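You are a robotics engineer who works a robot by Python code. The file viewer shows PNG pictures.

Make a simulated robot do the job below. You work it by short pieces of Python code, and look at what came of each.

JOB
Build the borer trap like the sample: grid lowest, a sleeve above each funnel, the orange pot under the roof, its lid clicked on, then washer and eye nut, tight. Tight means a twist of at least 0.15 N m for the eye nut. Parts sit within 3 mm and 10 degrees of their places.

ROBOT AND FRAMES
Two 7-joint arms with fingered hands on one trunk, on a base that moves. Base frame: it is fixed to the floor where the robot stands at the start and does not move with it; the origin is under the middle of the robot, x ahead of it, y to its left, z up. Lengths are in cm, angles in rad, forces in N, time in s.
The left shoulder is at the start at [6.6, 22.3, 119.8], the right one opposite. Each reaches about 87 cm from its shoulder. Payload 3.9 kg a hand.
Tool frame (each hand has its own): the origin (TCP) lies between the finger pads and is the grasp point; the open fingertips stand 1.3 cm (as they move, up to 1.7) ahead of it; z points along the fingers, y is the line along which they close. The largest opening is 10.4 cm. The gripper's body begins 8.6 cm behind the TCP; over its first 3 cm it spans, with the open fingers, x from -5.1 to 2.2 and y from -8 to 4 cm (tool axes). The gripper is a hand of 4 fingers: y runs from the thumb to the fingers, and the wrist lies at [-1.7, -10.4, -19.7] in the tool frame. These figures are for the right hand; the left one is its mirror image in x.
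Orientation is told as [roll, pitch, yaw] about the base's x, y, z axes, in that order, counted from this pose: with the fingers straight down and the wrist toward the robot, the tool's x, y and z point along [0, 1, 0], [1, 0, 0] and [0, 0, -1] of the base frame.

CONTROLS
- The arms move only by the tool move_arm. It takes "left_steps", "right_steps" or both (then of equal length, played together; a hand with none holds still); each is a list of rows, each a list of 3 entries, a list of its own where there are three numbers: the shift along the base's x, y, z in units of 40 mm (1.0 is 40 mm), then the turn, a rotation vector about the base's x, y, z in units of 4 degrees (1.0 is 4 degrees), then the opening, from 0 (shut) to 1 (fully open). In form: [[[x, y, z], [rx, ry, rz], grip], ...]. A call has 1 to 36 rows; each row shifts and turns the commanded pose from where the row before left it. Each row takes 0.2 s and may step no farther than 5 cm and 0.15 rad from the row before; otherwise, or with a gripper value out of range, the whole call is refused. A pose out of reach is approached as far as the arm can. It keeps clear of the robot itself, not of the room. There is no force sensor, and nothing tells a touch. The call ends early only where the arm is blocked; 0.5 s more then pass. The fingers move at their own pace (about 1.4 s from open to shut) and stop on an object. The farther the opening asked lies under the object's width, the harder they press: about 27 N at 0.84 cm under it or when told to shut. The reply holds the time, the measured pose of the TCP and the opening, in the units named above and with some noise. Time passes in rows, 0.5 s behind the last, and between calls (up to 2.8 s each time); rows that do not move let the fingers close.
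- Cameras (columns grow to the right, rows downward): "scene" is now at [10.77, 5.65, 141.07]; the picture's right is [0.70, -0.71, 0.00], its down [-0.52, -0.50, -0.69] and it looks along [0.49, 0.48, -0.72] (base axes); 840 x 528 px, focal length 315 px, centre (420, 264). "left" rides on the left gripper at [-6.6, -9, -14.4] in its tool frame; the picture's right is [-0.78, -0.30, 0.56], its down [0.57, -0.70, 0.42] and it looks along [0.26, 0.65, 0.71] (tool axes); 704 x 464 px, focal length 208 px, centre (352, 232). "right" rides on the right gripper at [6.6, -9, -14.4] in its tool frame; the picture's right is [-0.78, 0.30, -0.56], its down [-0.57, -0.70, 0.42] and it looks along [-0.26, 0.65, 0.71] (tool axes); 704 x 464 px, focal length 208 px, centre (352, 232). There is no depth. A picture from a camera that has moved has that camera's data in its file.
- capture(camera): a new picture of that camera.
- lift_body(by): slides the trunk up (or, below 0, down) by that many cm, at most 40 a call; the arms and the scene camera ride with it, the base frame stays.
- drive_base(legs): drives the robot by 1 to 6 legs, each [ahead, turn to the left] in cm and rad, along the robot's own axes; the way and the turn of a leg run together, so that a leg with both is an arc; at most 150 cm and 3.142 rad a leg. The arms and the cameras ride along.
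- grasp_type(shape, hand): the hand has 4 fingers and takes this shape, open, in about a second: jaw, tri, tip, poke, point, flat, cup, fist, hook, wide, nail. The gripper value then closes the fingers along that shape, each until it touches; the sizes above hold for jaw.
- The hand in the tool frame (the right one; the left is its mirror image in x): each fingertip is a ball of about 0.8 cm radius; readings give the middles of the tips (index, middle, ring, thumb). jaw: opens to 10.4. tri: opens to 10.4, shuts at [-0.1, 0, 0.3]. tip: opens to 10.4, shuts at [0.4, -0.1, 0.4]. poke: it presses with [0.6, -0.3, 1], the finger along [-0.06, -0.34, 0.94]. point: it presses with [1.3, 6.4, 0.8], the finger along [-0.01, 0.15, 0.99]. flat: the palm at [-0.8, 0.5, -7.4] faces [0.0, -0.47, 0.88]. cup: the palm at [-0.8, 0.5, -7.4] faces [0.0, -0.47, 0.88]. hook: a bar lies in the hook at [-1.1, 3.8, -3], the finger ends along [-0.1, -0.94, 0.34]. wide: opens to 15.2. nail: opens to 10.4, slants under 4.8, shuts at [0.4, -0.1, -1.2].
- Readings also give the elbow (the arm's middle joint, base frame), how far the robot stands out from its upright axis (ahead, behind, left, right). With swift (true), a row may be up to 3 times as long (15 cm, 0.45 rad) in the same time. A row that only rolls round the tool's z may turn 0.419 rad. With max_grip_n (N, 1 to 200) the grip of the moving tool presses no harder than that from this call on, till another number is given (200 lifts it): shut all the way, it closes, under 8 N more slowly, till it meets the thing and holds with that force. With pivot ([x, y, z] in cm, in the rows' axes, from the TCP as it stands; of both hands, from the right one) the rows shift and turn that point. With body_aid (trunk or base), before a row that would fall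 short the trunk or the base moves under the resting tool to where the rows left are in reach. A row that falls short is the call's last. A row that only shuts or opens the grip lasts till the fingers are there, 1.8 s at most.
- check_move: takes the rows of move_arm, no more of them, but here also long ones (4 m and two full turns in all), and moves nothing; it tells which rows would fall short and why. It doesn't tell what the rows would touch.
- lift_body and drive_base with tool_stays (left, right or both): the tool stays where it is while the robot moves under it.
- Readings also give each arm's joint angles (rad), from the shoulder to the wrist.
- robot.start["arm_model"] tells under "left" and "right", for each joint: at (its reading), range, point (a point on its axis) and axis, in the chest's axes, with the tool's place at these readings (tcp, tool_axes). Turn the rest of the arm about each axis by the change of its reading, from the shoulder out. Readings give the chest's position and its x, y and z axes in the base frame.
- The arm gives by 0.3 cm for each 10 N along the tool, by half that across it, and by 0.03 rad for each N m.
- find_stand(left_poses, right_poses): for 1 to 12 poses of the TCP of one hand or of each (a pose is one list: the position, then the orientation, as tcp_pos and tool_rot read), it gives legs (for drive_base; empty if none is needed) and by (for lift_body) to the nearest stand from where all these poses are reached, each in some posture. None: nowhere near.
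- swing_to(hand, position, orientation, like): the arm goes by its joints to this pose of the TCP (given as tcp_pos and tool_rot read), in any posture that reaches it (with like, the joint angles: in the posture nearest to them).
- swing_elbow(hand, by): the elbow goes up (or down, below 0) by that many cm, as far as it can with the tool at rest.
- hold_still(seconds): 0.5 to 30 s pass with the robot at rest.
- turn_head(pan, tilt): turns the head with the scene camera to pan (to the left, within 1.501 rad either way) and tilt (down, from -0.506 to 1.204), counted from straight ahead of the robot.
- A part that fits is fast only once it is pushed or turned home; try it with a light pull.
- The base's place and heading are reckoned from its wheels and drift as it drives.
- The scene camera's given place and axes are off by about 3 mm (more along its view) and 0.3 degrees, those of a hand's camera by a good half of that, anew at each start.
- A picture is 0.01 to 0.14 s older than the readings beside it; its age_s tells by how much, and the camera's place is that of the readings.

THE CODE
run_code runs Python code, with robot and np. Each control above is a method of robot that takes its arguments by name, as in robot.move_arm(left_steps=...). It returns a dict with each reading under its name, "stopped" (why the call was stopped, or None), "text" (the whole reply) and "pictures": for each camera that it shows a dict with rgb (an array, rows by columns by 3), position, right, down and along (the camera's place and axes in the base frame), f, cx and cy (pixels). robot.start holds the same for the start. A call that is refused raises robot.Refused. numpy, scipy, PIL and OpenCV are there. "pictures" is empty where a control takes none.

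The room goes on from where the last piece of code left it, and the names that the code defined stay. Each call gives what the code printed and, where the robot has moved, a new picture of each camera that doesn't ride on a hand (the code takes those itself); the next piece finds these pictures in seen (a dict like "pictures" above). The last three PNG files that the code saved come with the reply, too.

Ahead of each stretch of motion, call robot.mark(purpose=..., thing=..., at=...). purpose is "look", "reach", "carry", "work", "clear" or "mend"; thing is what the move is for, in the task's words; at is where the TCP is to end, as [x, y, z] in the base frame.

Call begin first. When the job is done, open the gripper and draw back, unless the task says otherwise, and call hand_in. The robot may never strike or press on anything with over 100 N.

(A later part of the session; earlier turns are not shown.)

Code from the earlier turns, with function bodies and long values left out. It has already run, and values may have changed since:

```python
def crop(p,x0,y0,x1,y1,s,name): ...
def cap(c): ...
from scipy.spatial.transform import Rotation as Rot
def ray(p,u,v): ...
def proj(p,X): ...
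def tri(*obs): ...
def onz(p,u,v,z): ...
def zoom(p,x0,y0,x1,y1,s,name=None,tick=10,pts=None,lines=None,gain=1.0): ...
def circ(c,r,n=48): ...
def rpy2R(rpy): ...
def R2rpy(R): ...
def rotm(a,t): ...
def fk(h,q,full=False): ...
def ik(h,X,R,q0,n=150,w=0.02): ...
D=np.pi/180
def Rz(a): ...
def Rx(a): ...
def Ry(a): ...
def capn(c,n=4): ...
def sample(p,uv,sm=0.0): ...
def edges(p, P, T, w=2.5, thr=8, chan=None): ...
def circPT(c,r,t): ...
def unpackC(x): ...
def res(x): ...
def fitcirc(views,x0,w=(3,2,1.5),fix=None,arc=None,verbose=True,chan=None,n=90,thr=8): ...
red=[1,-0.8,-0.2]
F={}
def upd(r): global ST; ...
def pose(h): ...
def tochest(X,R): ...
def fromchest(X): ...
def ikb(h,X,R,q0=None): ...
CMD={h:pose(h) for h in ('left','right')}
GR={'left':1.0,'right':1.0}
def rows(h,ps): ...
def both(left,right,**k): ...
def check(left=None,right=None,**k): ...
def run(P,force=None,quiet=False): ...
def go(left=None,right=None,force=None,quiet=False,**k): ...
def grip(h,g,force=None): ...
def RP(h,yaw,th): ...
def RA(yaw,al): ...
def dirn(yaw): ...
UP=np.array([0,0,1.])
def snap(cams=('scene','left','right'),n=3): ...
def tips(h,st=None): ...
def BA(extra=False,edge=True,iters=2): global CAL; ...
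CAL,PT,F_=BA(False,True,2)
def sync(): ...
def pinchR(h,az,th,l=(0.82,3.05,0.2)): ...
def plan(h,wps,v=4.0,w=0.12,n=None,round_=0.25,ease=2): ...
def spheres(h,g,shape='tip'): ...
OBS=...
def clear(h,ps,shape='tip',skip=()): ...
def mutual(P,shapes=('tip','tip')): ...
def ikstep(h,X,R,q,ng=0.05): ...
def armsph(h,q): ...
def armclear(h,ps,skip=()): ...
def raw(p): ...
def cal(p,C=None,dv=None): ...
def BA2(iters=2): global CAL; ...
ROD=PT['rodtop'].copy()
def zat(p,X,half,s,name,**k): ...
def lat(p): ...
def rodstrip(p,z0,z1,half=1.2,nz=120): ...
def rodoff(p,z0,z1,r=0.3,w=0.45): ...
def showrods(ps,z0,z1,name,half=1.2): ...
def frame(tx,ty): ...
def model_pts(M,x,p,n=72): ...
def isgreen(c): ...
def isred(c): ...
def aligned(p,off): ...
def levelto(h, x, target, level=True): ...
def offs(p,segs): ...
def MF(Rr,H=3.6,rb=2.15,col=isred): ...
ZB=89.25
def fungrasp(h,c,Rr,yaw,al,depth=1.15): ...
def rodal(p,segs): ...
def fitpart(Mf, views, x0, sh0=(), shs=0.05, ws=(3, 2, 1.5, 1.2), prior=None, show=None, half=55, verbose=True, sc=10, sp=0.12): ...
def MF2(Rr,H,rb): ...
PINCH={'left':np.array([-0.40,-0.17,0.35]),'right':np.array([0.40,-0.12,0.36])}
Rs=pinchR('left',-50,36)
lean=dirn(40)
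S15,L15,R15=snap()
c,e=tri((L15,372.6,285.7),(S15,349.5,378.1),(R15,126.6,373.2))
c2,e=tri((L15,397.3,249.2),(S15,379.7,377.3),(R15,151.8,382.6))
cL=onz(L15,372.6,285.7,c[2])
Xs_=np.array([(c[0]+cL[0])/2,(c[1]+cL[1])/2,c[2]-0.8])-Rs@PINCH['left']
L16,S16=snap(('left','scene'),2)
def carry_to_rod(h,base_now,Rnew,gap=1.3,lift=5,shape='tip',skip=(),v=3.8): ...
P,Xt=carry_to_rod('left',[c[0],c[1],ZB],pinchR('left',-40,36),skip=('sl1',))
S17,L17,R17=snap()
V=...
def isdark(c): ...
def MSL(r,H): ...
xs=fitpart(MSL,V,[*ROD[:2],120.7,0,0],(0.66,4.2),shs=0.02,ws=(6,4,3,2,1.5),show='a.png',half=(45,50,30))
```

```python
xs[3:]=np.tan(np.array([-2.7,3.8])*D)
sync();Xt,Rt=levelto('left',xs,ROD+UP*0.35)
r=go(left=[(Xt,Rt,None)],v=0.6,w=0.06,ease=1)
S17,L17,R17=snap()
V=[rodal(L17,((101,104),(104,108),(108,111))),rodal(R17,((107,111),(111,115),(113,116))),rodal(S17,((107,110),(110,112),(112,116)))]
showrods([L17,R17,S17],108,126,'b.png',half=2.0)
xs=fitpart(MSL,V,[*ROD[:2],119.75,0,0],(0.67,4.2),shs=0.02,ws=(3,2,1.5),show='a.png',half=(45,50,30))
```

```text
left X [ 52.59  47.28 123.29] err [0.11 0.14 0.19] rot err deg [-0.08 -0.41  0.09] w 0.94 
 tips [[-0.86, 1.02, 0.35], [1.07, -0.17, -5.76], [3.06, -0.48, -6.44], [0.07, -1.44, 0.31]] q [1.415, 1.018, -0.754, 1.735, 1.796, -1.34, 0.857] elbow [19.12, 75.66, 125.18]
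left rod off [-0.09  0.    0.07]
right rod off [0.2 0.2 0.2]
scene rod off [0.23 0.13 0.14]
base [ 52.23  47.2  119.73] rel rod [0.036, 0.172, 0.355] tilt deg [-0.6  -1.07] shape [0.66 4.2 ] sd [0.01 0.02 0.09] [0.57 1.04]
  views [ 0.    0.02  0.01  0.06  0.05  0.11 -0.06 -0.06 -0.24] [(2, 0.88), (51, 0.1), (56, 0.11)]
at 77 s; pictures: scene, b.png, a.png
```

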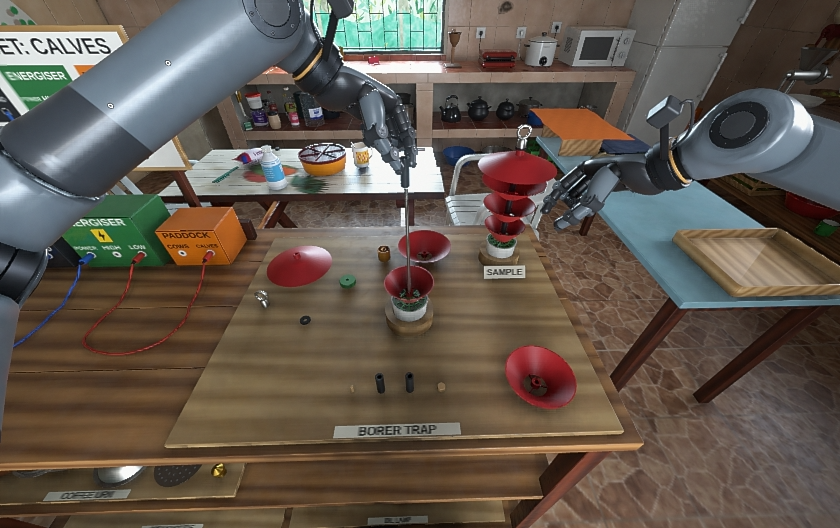

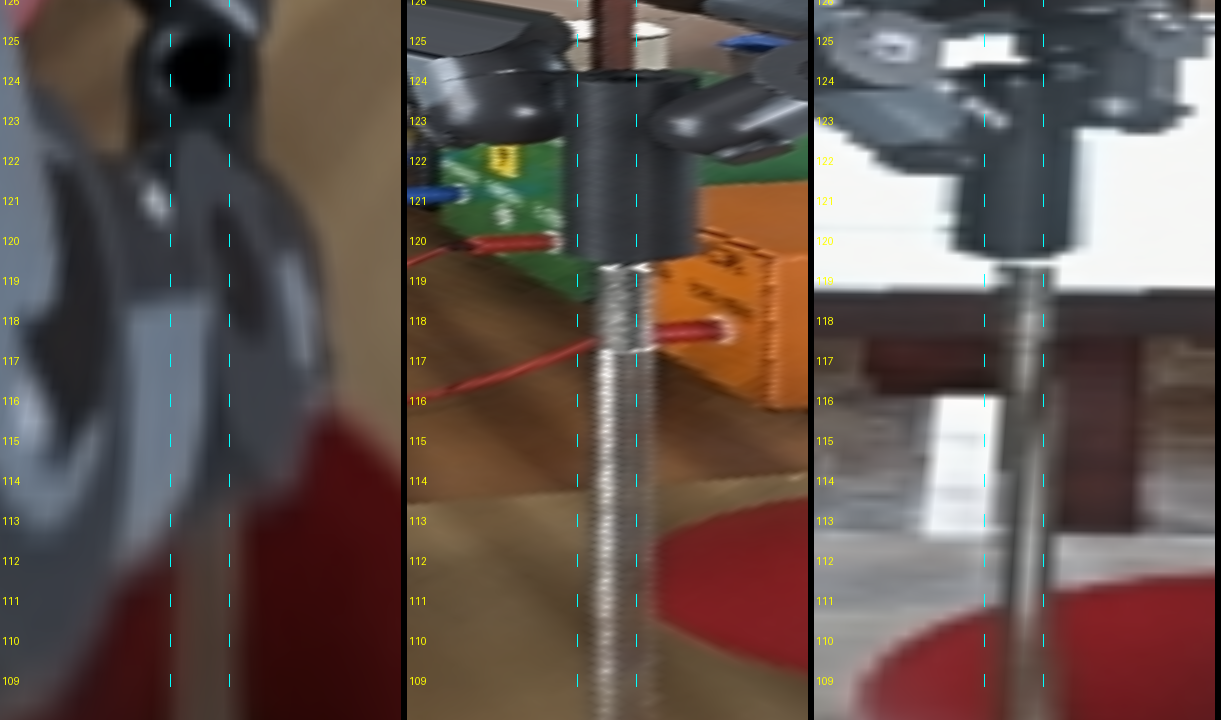

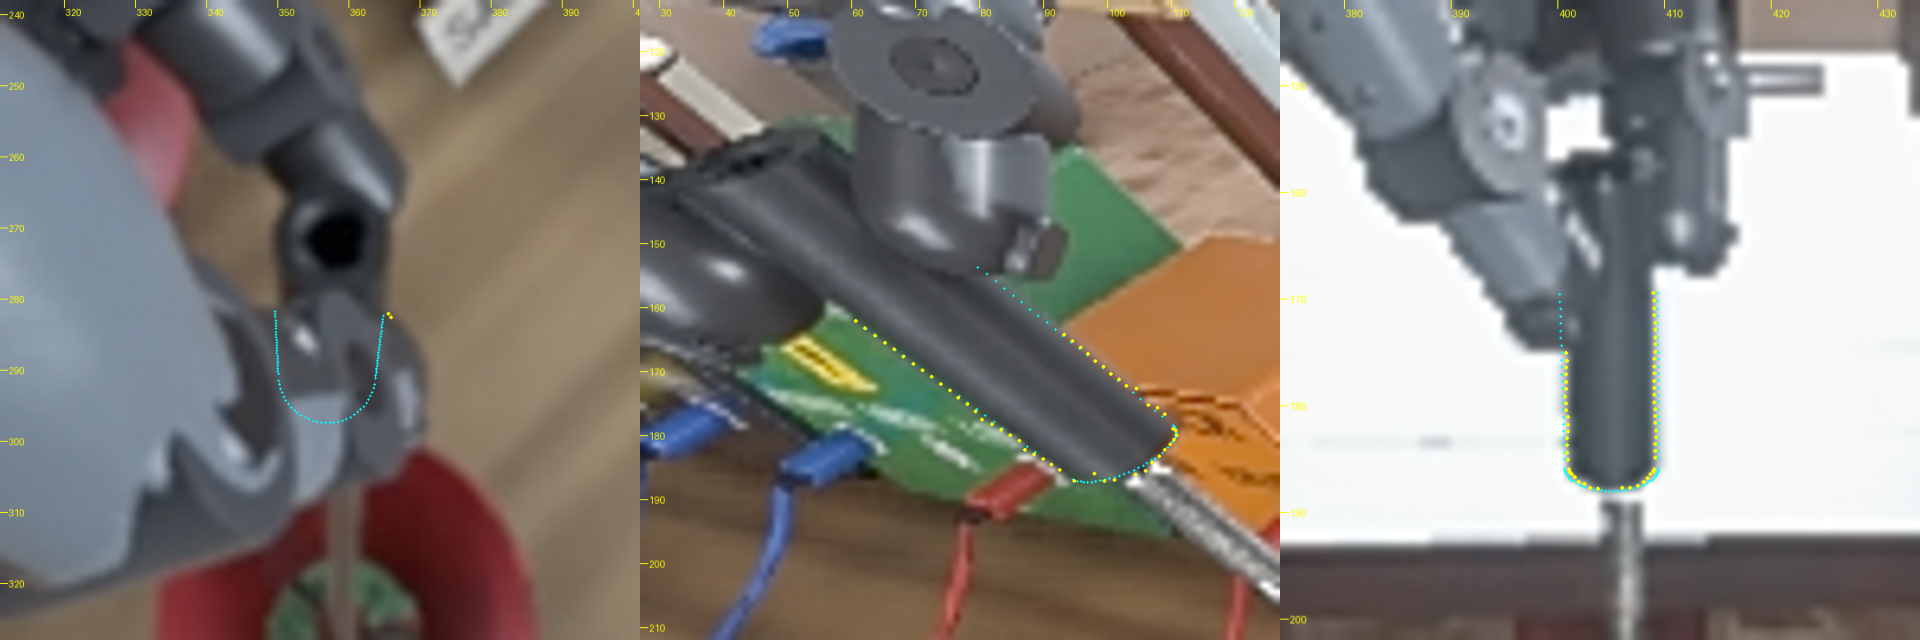

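```python
sync();X,R=CMD['left']
d=np.array([-0.03,-0.15,0])
r=run({'left':[(X+d+UP*z,R,0.0) for z in (0.0,-0.15,-0.4,-0.8,-1.3)]})
S17,L17,R17=snap()
V=[rodal(R17,((107,111),(111,115),(113,116))),rodal(S17,((107,110),(110,112),(112,116)))]
showrods([L17,R17,S17],108,126,'b.png',half=2.0)
xs=fitpart(MSL,V,[*ROD[:2],118.45,0,0],(0.67,4.2),shs=0.02,ws=(3,2,1.5))
```

```text
left X [ 52.39  47.15 121.83] err [-0.17  0.02 -0.16] rot err deg [-0.    0.   -0.11] w 0.87 
 tips [[-0.86, 1.02, 0.35], [1.07, -0.17, -5.76], [3.06, -0.48, -6.44], [-0.13, -1.34, 0.25]] q [1.386, 1.025, -0.759, 1.768, 1.782, -1.316, 0.862] elbow [18.84, 76.0, 124.35]
right rod off [0.1  0.11 0.1 ]
scene rod off [ 0.23 -0.04  0.08]
base [ 52.    47.05 118.23] rel rod [-0.191, 0.02, -1.147] tilt deg [ 3.52 -0.61] shape [0.68 4.2 ] sd [0.01 0.04 0.14] [0.51 1.41]
  views [ 0.    0.02  0.05 -0.   -0.01 -0.06] [(57, 0.09), (34, 0.06)]
at 78 s; pictures: scene, b.png
```

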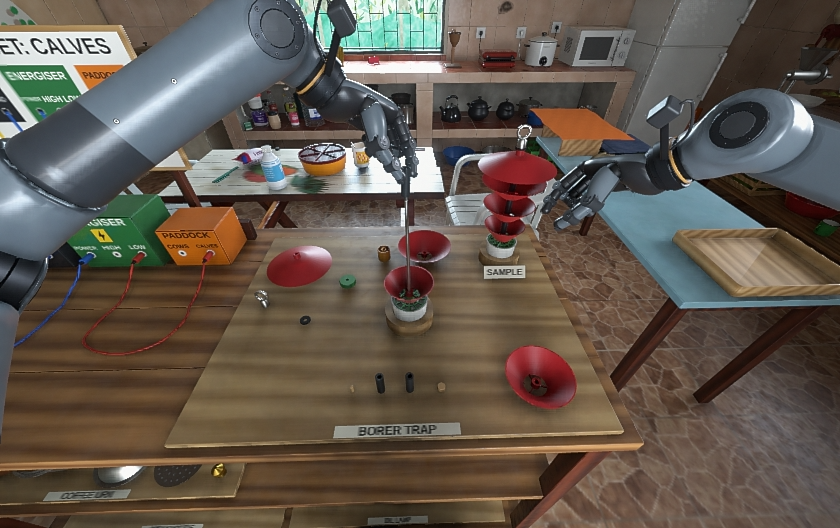

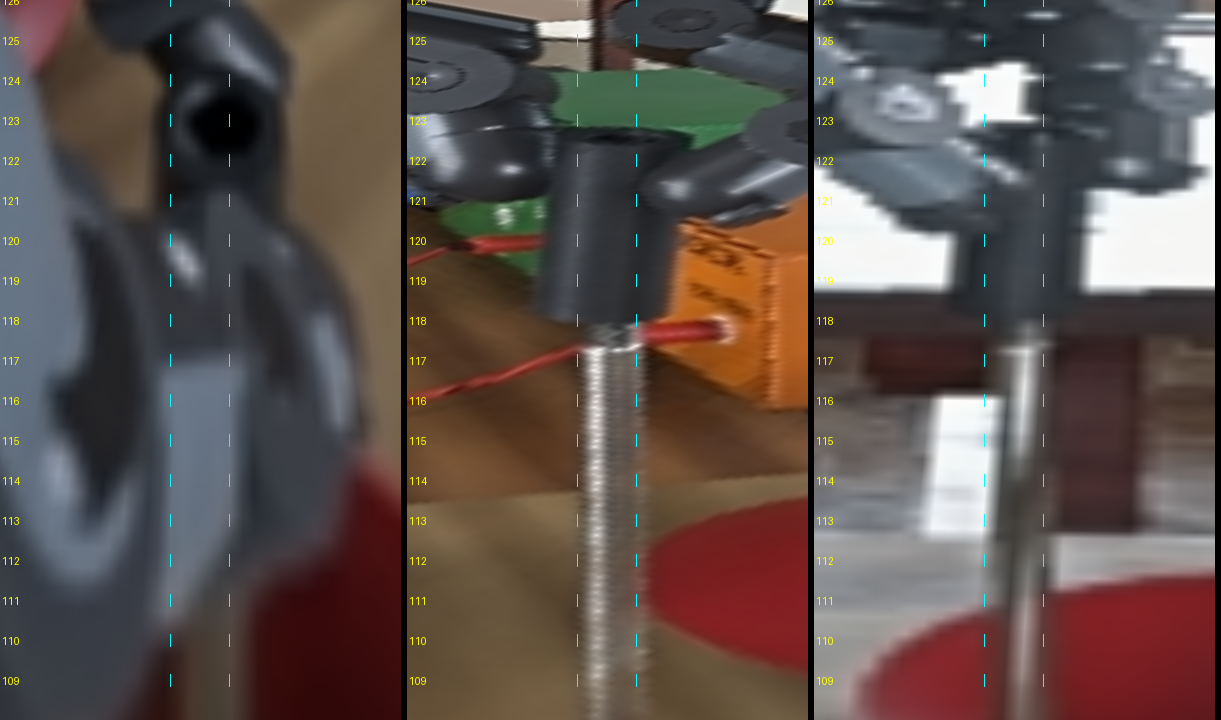

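```python
xs[4]=0.0
sync();Xt,Rt=levelto('left',xs,np.array([ROD[0]-0.02,ROD[1],117.9]))
X,R=CMD['left']
r=run({'left':[((X+Xt)/2,Rot.from_matrix([R,Rt]).mean().as_matrix(),0.0),(Xt,Rt,0.0)]+[(Xt-UP*z,Rt,0.0) for z in (0.3,0.8,1.6,2.6,3.4)]})
S17,L17,R17=snap()
V=[rodal(R17,((104,107),(107,110),(110,113))),rodal(S17,((107,110),(110,112),(104,107)))]
showrods([L17,R17,S17],106,124,'b.png',half=2.0)
xs=fitpart(MSL,V,[*ROD[:2],114.5,0,0],(0.67,4.2),shs=0.02,ws=(3,2,1.5))
```

```text
left X [ 52.26  46.97 118.02] err [-0.08 -0.16 -0.09] rot err deg [-0.06  0.28 -0.01] w 0.86 
 tips [[-0.86, 1.02, 0.35], [1.07, -0.17, -5.76], [3.06, -0.48, -6.44], [-0.03, -1.34, 0.3]] q [1.285, 1.061, -0.77, 1.876, 1.698, -1.206, 0.862] elbow [17.4, 77.19, 122.37]
right rod off [0.13 0.15 0.15]
scene rod off [0.23 0.13 0.16]
base [ 52.1   47.02 114.48] rel rod [-0.089, -0.01, -4.897] tilt deg [-1.34 -1.34] shape [0.64 4.2 ] sd [0.01 0.02 0.1 ] [0.63 1.03]
  views [ 0.08  0.03 -0.07 -0.08 -0.06 -0.05] [(53, 0.1), (52, 0.06)]
at 80 s; pictures: scene, b.png
```

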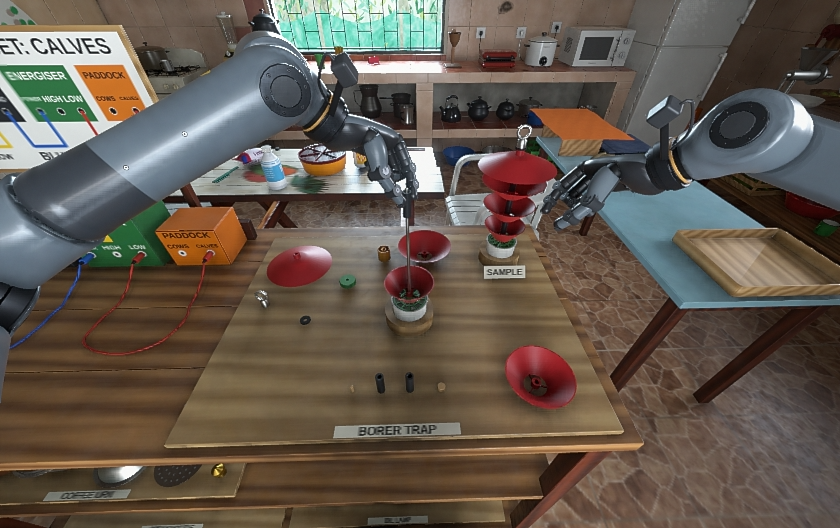

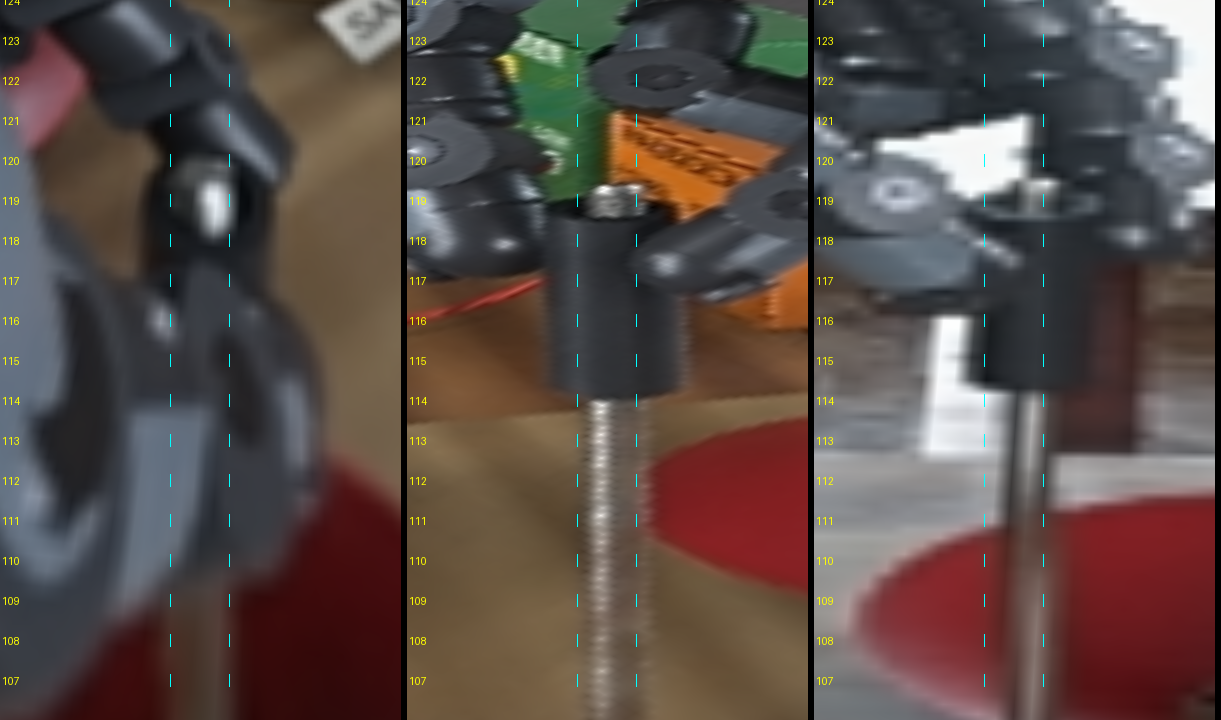

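```python
sync();X,R=CMD['left']
d=np.array([0.07,0.03,0]);X1=X+d-UP*(114.48-97.4)
P=both([(X+d-UP*0.8,R,None),(X1,R,None)],None,v=2.3,ease=3,round_=0.02);clear('left',P['left']);armclear('left',P['left'])
robot.mark(purpose="carry",thing="first sleeve",at=list(X1))
r=run(P)
S18,R18=snap(('scene','right'),2)
zat(R18,[*ROD[:2],99.5],50,10,'a.png',gain=1.4,lines=[circ([*ROD[:2],97.25],0.66),circ([*ROD[:2],101.45],0.66)])
```

```text
left clearance {'rod': (-0.5, 1.0, 7.0), 'f1': (0.5, 10.0, 7.0), 'cup': (4.5, 10.0, 7.0)}
left arm clearance {'rod': (8.3, 8.0, 7.0)} q [ 1.01  1.04 -0.94  1.96  1.44 -0.92  0.82] margin 0.55 elbow [ 15.45  77.96 115.52]
left X [ 52.34  47.14 100.96] err [0.01 0.14 0.02] rot err deg [0. 0. 0.] w 0.86 
 tips [[-0.86, 1.02, 0.35], [1.07, -0.17, -5.76], [3.06, -0.48, -6.44], [0.0, -1.2, 0.3]] q [1.018, 1.044, -0.948, 1.953, 1.445, -0.92, 0.82] elbow [15.5, 77.98, 116.09]
at 83 s; pictures: scene, a.png
```

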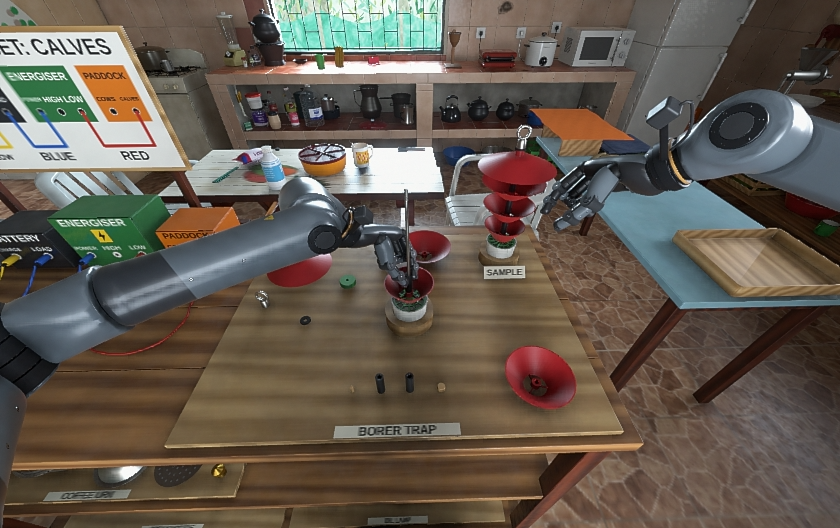

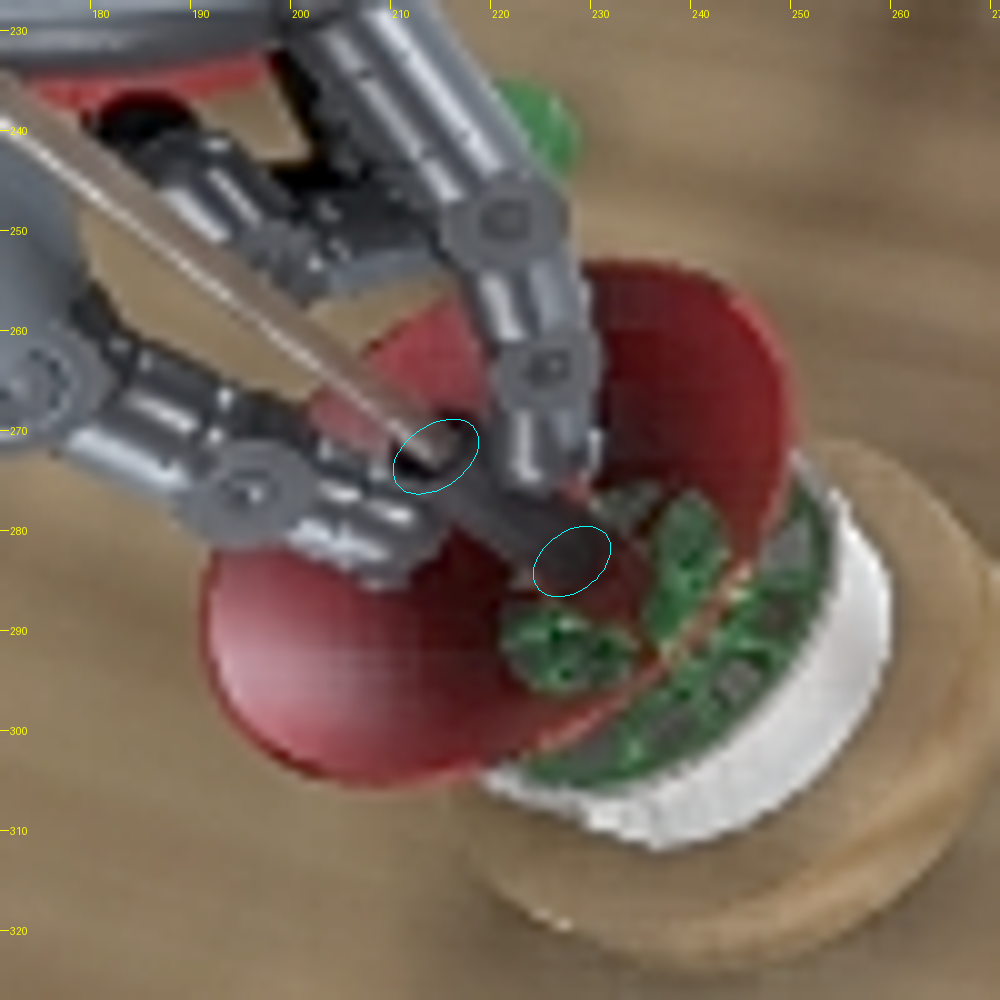

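```python
robot.mark(purpose="clear",thing="first sleeve",at=[44,66,114])
grip('left',0.24)
Xf,Rf=fungrasp('right',F['near'],5.78,68,47)
robot.mark(purpose="reach",thing="middle funnel",at=list(Xf))
upd(robot.grasp_type(shape="tri",hand="right"));GR['right']=1.0
sync();X,R=CMD['left']
LOBS=(ROD+dirn(90)*19-dirn(0)*2-UP*5,pinchR('left',-32,38))
wl=[(X-R[:,2]*5,R,None),(*LOBS,None)]
wr=[(Xf-Rf[:,2]*8+UP*5+dirn(0)*2,RA(52,36),0.22),(Xf-Rf[:,2]*3.5,Rf,None)]
P=both(wl,wr,v=3.5);clear('left',P['left']);clear('right',P['right']+[(Xf,Rf,0.22)],'tri');armclear('right',P['right']+[(Xf,Rf,0.22)]);armclear('left',P['left'])
check(wl,wr+[(Xf,Rf,None)])
print(ikb('right',ROD+UP*4-dirn(68)*5,RA(68,53)),ikb('right',ROD-UP*15-dirn(68)*5,RA(68,53)))
```

```text
left X [ 52.34  47.15 100.98] err [0.01 0.15 0.04] rot err deg [-0.   -0.    0.11] w 2.29 
 tips [[-0.86, 1.93, 0.52], [1.12, -0.23, -4.57], [2.94, -0.72, -5.44], [-0.04, -2.08, 0.3]] q [1.018, 1.044, -0.948, 1.955, 1.445, -0.922, 0.82] elbow [15.5, 77.98, 116.09]
left clearance {'rod': (0.7, 0.0, 7.0), 'f1': (1.0, 0.0, 0.0), 'cup': (5.0, 0.0, 0.0)}
right clearance {'near': (-0.4, 15.0, 0.0), 'board': (0.6, 15.0, 7.0), 'near2': (1.1, 15.0, 7.0)}
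right arm clearance {} q [ 2.65  2.57 -2.57  2.22 -1.13  0.82 -3.  ] margin 0.0 elbow [ 12.97 -16.45 114.65]
left arm clearance {'rod': (8.4, 0.0, 7.0)} q [ 0.85  1.57 -0.52  1.93  2.09 -1.07  0.52] margin 0.54 elbow [  2.58  81.92 123.94]
rows [16, 16]
right hand would fall short: row 5, 6, 7, 8, 9, 10, 11, 12, 13, 14 (row 5: joint 7 at its end (1 is at the shoulder); short by 0.7 cm and 0.035 rad; another posture of the arm reaches the last pose; with body_aid the robot looks for a place from which the rows are in reach)
left fingertips at the last pose, as now bent (base frame): [[47.2, 63.8, 114.3], [45.5, 68.5, 117.5], [45.2, 70.5, 117.1], [43.2, 64.8, 114.4]]
right fingertips at the last pose, as now bent (base frame): [[42.1, 20.3, 96.4], [44.4, 20.1, 96.4], [45.2, 11.1, 95.4], [42.3, 11.9, 87.8]]
(array([ 0.67,  0.41,  0.03,  1.74, -1.56,  1.11, -3.  ]), np.float64(18.87), np.float64(0.0), array([ 34.  ,   6.7 , 101.35])) (array([ 0.34,  0.17,  0.04,  1.59, -1.56,  1.15, -3.  ]), np.float64(31.56), np.float64(0.0), array([24.68,  9.22, 93.91]))
at 86 s; pictures: scene
```

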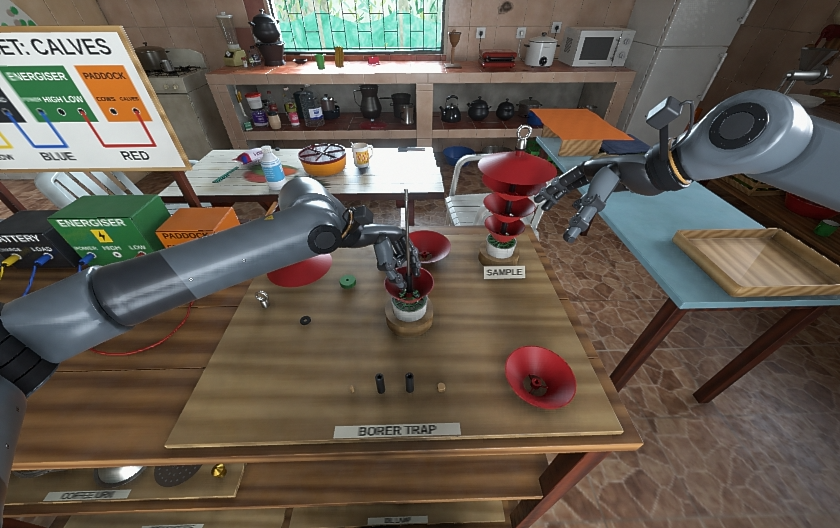

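```python
for k in ('sl2','sl3'): OBS[k]=OBS[k][:4]+(93.5,)
OBS['f1']=(ROD[0],ROD[1],4.8,96,99.7)
Xf,Rf=fungrasp('left',F['near'],5.78,-78,35)
# aim the pinch at the wall itself (45 degrees), 1.25 cm under the rim
def fungrasp2(c,Rr,yaw,al,depth=1.25):
    R=RA(yaw,al);u=dirn(yaw);k=np.arctan2(Rr-2.17,3.6);pt=np.array([c[0],c[1],ZB+3.6])-u*(Rr-0.1)+(u*np.sin(k)-UP*np.cos(k))*depth
    return pt-R@np.array([0.1,-0.1,0.33]),R,u*np.sin(k)-UP*np.cos(k)
Xf,Rf,sl=fungrasp2(F['near'],5.78,-78,35)
sync();X,R=CMD['left']
mid=(np.array([42.5,48,106.5]),pinchR('left',-55,22))
wl1=[(X-R[:,2]*5,R,None),(*mid,None)]
wl2=[(Xf-sl*7+UP*3,RA(-74,29),0.22),(Xf-sl*3.5,Rf,None)]
P=both(wl1+wl2+[(Xf,Rf,None)],None,v=3.5);clear('left',P['left'],'tri');armclear('left',P['left']);mutual(P,('tri','tri'))
clear('left',[(*mid,1.0)],'tri')
check(wl1+wl2+[(Xf,Rf,None)])
```

```text
left clearance {'near': (-0.8, 15.0, 0.0), 'rod': (-0.4, 2.0, 0.0), 'f1': (0.2, 0.0, 19.0), 'near2': (0.7, 15.0, 0.0), 'board': (0.9, 15.0, 7.0), 'sl3': (3.9, 15.0, 14.0), 'sl2': (4.0, 15.0, 14.0), 'cup': (4.4, 0.0, 19.0)}
left arm clearance {'sl2': (4.1, 15.0, 8.0), 'sl3': (4.1, 15.0, 8.0), 'board': (6.3, 15.0, 7.0), 'rod': (8.5, 0.0, 7.0), 'f1': (8.9, 15.0, 8.0)} q [ 0.65  0.72 -1.23  2.14  0.57 -0.33  0.27] margin 0.05 elbow [ 13.31  72.32 102.52]
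hand to hand 14.6
left clearance {'rod': (0.4, 0.0, 21.0), 'f1': (4.9, 0.0, 19.0)}
rows [15]
every row is in reach
left fingertips at the last pose, as now bent (base frame): [[41.5, 23.4, 93.1], [41.0, 28.5, 96.0], [42.4, 30.1, 96.4], [40.7, 26.8, 90.9]]
at 86 s; pictures: scene
```

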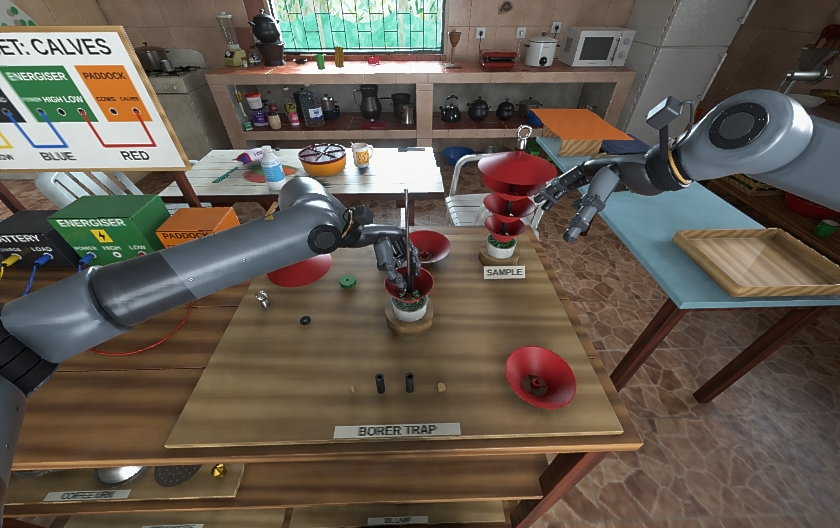

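```python
mid=(np.array([43,56,107]),pinchR('left',-50,26))
wl1=[(X-R[:,2]*6,R,None),(*mid,None)]
P=both(wl1,None,v=3.5);clear('left',P['left'],'tip');clear('left',[(*mid,1.0)],'tri');armclear('left',P['left'])
robot.mark(purpose="clear",thing="first sleeve",at=list(mid[0]))
run(P,quiet=True)
robot.mark(purpose="reach",thing="middle funnel",at=list(Xf))
upd(robot.grasp_type(shape="tri",hand="left"));GR['left']=1.0
sync()
wl2=[([40.5,42,104],RA(-68,18),0.22),(Xf-sl*7+UP*1.5,RA(-76,31),None),(Xf-sl*3.5,Rf,None)]
P=both(wl2,None,v=3.2)
Pw=[(x,r_,max(g,1-0.143*i)) for i,(x,r_,g) in enumerate(P['left'])]
clear('left',Pw,'tri');armclear('left',P['left']);print(len(Pw))
```

```text
left clearance {'rod': (0.8, 0.0, 7.0), 'f1': (1.3, 0.0, 0.0), 'cup': (5.5, 0.0, 0.0)}
left clearance {'rod': (5.5, 0.0, 1.0)}
left arm clearance {'rod': (8.5, 0.0, 7.0)} q [ 0.87  1.47 -0.66  2.17  1.87 -0.99  0.42] margin 0.34 elbow [  4.87  81.87 121.74]
left clearance {'near': (1.7, 13.0, 0.0), 'near2': (3.3, 13.0, 19.0), 'board': (3.4, 13.0, 7.0), 'rod': (3.9, 2.0, 2.0), 'f1': (5.4, 3.0, 19.0), 'sl3': (5.7, 13.0, 12.0)}
left arm clearance {'sl2': (6.3, 13.0, 8.0), 'sl3': (7.1, 13.0, 8.0), 'board': (7.2, 13.0, 0.0)} q [ 0.59  0.79 -1.13  2.26  0.7  -0.41  0.16] margin 0.02 elbow [ 11.29  73.87 102.95]
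14
at 89 s; pictures: scene
```

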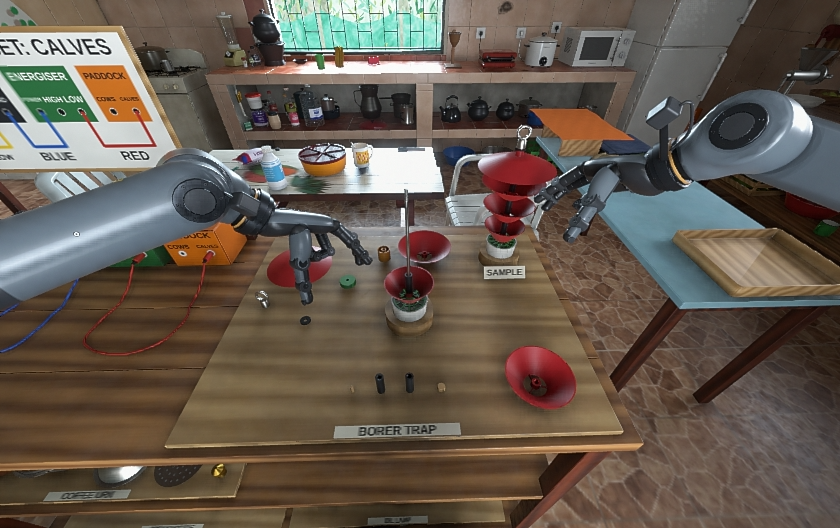

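```python
r=run(P)
S19,L19,R19=snap()
cs=fitcirc([L19,S19,R19],F['near'],chan=red,w=(4,3,2))
zoom(L19,280,170,520,400,5,'a.png',gain=1.4,lines=[circ(F['near'][:3],5.79)],pts=list(tips('left')[[0,1,3]]))
zoom(R19,0,250,420,464,3,'b.png',gain=1.3,lines=[circ(F['near'][:3],5.79)],pts=list(tips('left')[[0,1,3]]),tick=20)
```

```text
left X [40.34 27.74 94.46] err [ 0.21  0.13 -0.31] rot err deg [-0.04 -0.44  0.28] w 2.32 
 tips [[-0.8, 1.92, 0.49], [1.14, 1.91, 0.46], [2.94, -0.72, -5.44], [0.02, -2.0, 0.31]] q [0.579, 0.784, -1.122, 2.251, 0.698, -0.405, 0.148] elbow [11.04, 73.75, 102.4]
[43.67 21.05 92.64  5.8 ] n 174 mad 0.27
at 94 s; pictures: scene, a.png, b.png
```

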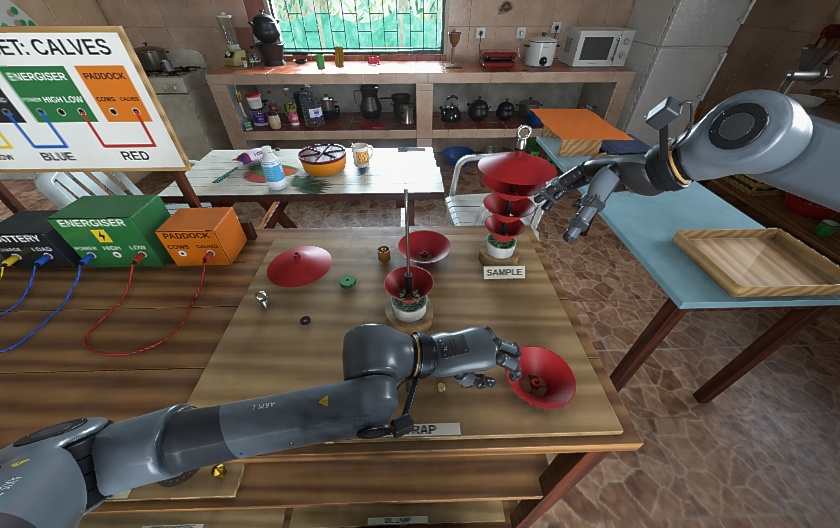

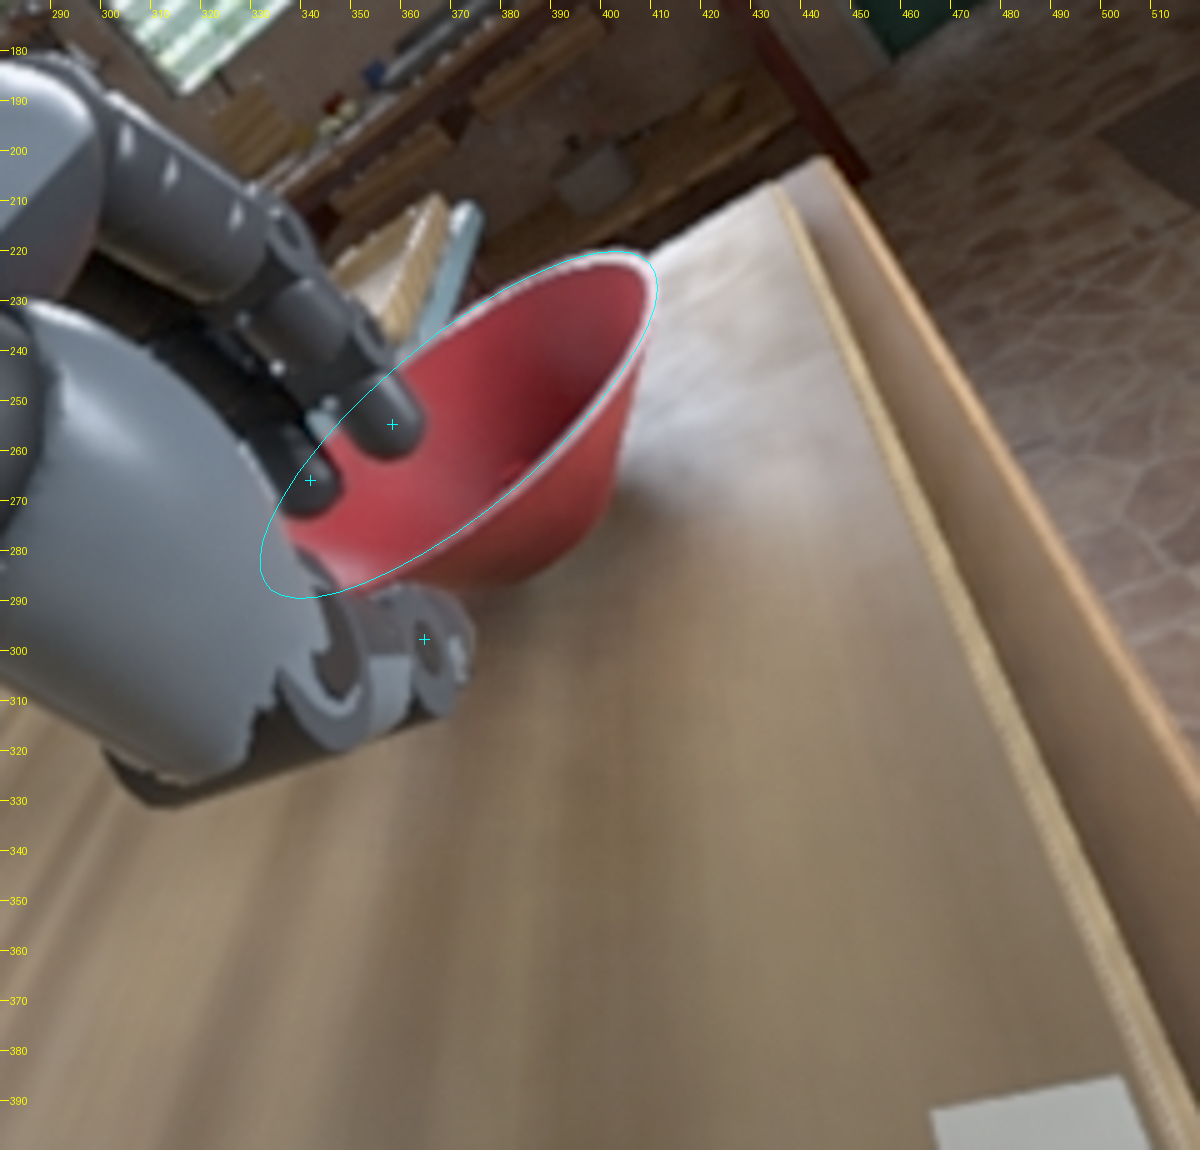

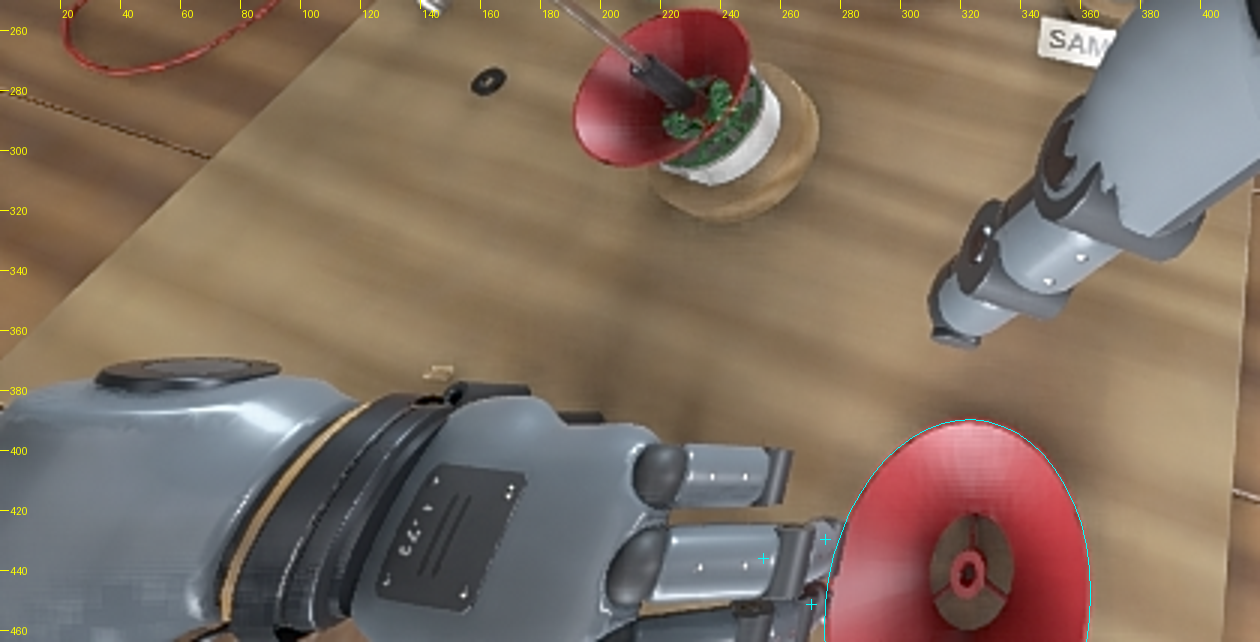

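```python
CMD['left']=((CMD['left'][0]+pose('left')[0])/2,CMD['left'][1])
go(left=[(Xf,Rf,None)],v=1.4,quiet=True)
grip('left',0.0,force=14)
S20,L20,R20=snap(n=2)
xm=fitpart(MF2,[L20,S20,R20],[*F['near'][:2],ZB,0,0],(5.78,3.6,2.17),ws=(5,4,3,2,1.5),show='a.png',half=(70,45,60))
```

```text
left X [41.38 25.41 92.35] err [0.11 0.   0.05] rot err deg [-0.07 -0.51  0.37] w 0.0 
 tips [[-0.65, 0.49, 0.4], [1.17, 0.46, 0.23], [3.02, -0.71, -6.04], [0.02, -0.88, 0.24]] q [0.567, 0.674, -1.155, 2.15, 0.646, -0.4, 0.133] elbow [12.0, 71.52, 100.37]
base [43.65 21.34 89.19] rel rod [-8.54, -25.691, -30.188] tilt deg [ 0.79 -0.83] shape [5.77 3.57 2.15] sd [0.06 0.07 0.11] [0.51 0.51]
  views [ 0.04 -0.13 -0.05 -0.02 -0.02  0.01 -0.02  0.05  0.01] [(34, 0.08), (52, 0.22), (28, 0.35)]
at 97 s; pictures: scene, a.png
```

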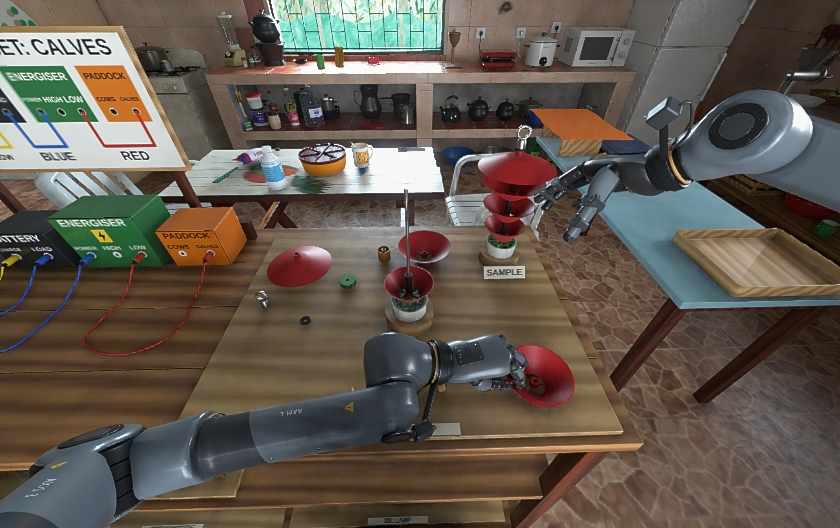

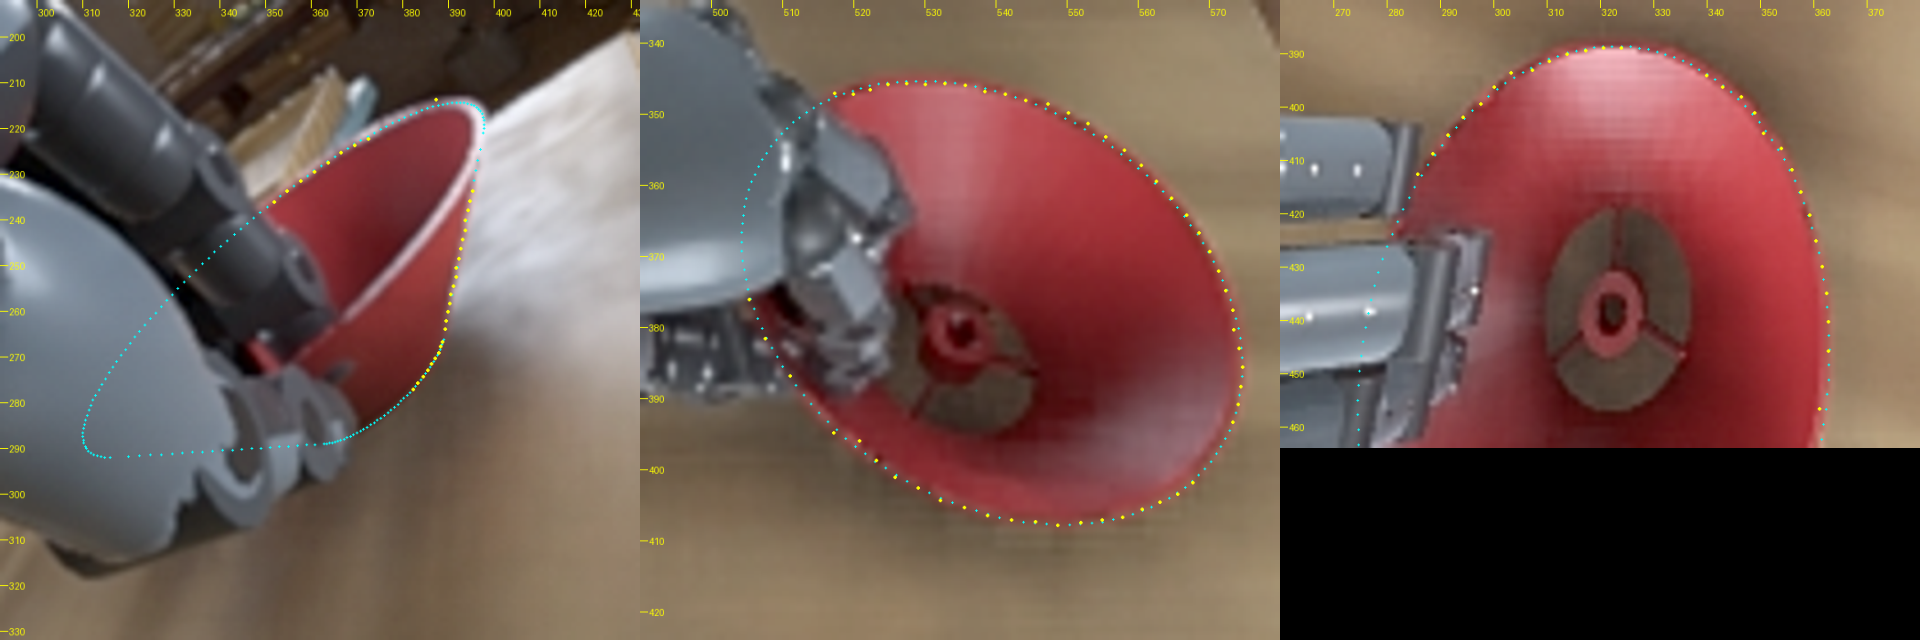

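```python
sync();X,R=CMD['left']
u=dirn(-78);rel=xm[:3]-X;print(rel@u,rel[2])
Rt=RA(-65,51);Xt=ROD+UP*(2.0+3.1)-dirn(-65)*(rel@u)
wl=[(X+UP*4.5,RA(-78,38),None),([40,33,110],RA(-73,48),None),([42,43,125],RA(-68,51),None),(Xt+UP*0.5-dirn(0)*2,Rt,None),(Xt,Rt,None)]
P=both(wl,None,v=3.5,ease=3);clear('left',P['left'],'tri',skip=('near','near2'));armclear('left',P['left']);mutual(P,('tri','tri'))
for x,r_,g in P['left']:
    uu=r_[:,2].copy();uu[2]=0;uu/=np.linalg.norm(uu);c_=x+uu*4.6-UP*3.1;print(c_,round(np.linalg.norm((c_-ROD)[:2]),1),end=' | ')
robot.mark(purpose="carry",thing="middle funnel",at=list(Xt))
del OBS['near'],OBS['near2']
r=run(P)
S21,L21,R21=snap()
V=[rodal(L21,((105,108),(108,111),(111,115))),rodal(R21,((107,111),(111,115),(113,116))),rodal(S21,((107,110),(110,112),(112,116)))]
xm=fitpart(MF2,V,[*ROD[:2],121.3,0,0],(5.77,3.58,2.16),ws=(8,6,4,3,2,1.5),show='a.png',half=(75,95,48))
```

```text
4.658814652269477 -3.1587732317969284
left clearance {'board': (2.4, 0.0, 7.0), 'sl2': (4.6, 0.0, 14.0), 'sl3': (4.6, 0.0, 14.0), 'rod': (5.4, 16.0, 7.0)}
left arm clearance {'sl2': (4.7, 0.0, 8.0), 'sl3': (4.7, 0.0, 8.0), 'board': (5.2, 0.0, 0.0)} q [ 1.51  1.64 -1.5   2.14  0.62  0.38  1.11] margin 0.0 elbow [  3.59  80.82 129.39]
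hand to hand 12.0
[43.54 21.35 90.11] 27.1 | [43.51 21.34 91.82] 27.1 | [43.43 21.82 94.31] 26.7 | [43.21 23.45 97.34] 25.2 | [ 42.98  25.2  100.3 ] 23.7 | [ 42.75  26.95 103.26] 22.2 | [ 42.64  28.75 106.2 ] 20.6 | [ 42.83  30.62 109.1 ] 18.9 | [ 43.24  32.55 111.94] 17.0 | [ 43.68  34.48 114.78] 15.2 | [ 44.12  36.42 117.62] 13.3 | [ 44.71  38.49 120.32] 11.3 | [ 46.15  41.15 121.89] 8.4 | [ 48.27  43.96 121.89] 5.0 | [ 49.91  46.03 121.85] 2.5 | [ 51.35  46.86 121.59] 0.9 | [ 52.15  47.07 121.38] 0.1 | left X [ 49.03  50.61 124.24] err [-0.15  0.02 -0.24] rot err deg [-0.21  0.34 -0.46] w 0.0 
 tips [[-0.65, 0.49, 0.4], [1.11, 0.47, 0.39], [2.96, -0.52, -6.46], [0.02, -0.88, 0.24]] q [1.351, 1.618, -1.335, 2.124, 0.511, 0.375, 1.204] elbow [3.85, 81.2, 128.0]
left rod off [0.07 0.44 0.05]
right rod off [0.18 0.18 0.18]
scene rod off [0.23 0.13 0.13]
base [ 52.15  47.01 121.23] rel rod [-0.038, -0.017, 1.854] tilt deg [2.6  1.36] shape [5.78 3.6  2.18] sd [0.02 0.02 0.08] [0.19 0.19]
  views [ 0.01  0.01  0.02  0.05  0.12  0.07 -0.06 -0.08 -0.1 ] [(39, 0.15), (64, 0.08), (64, 0.14)]
at 101 s; pictures: scene, a.png
```

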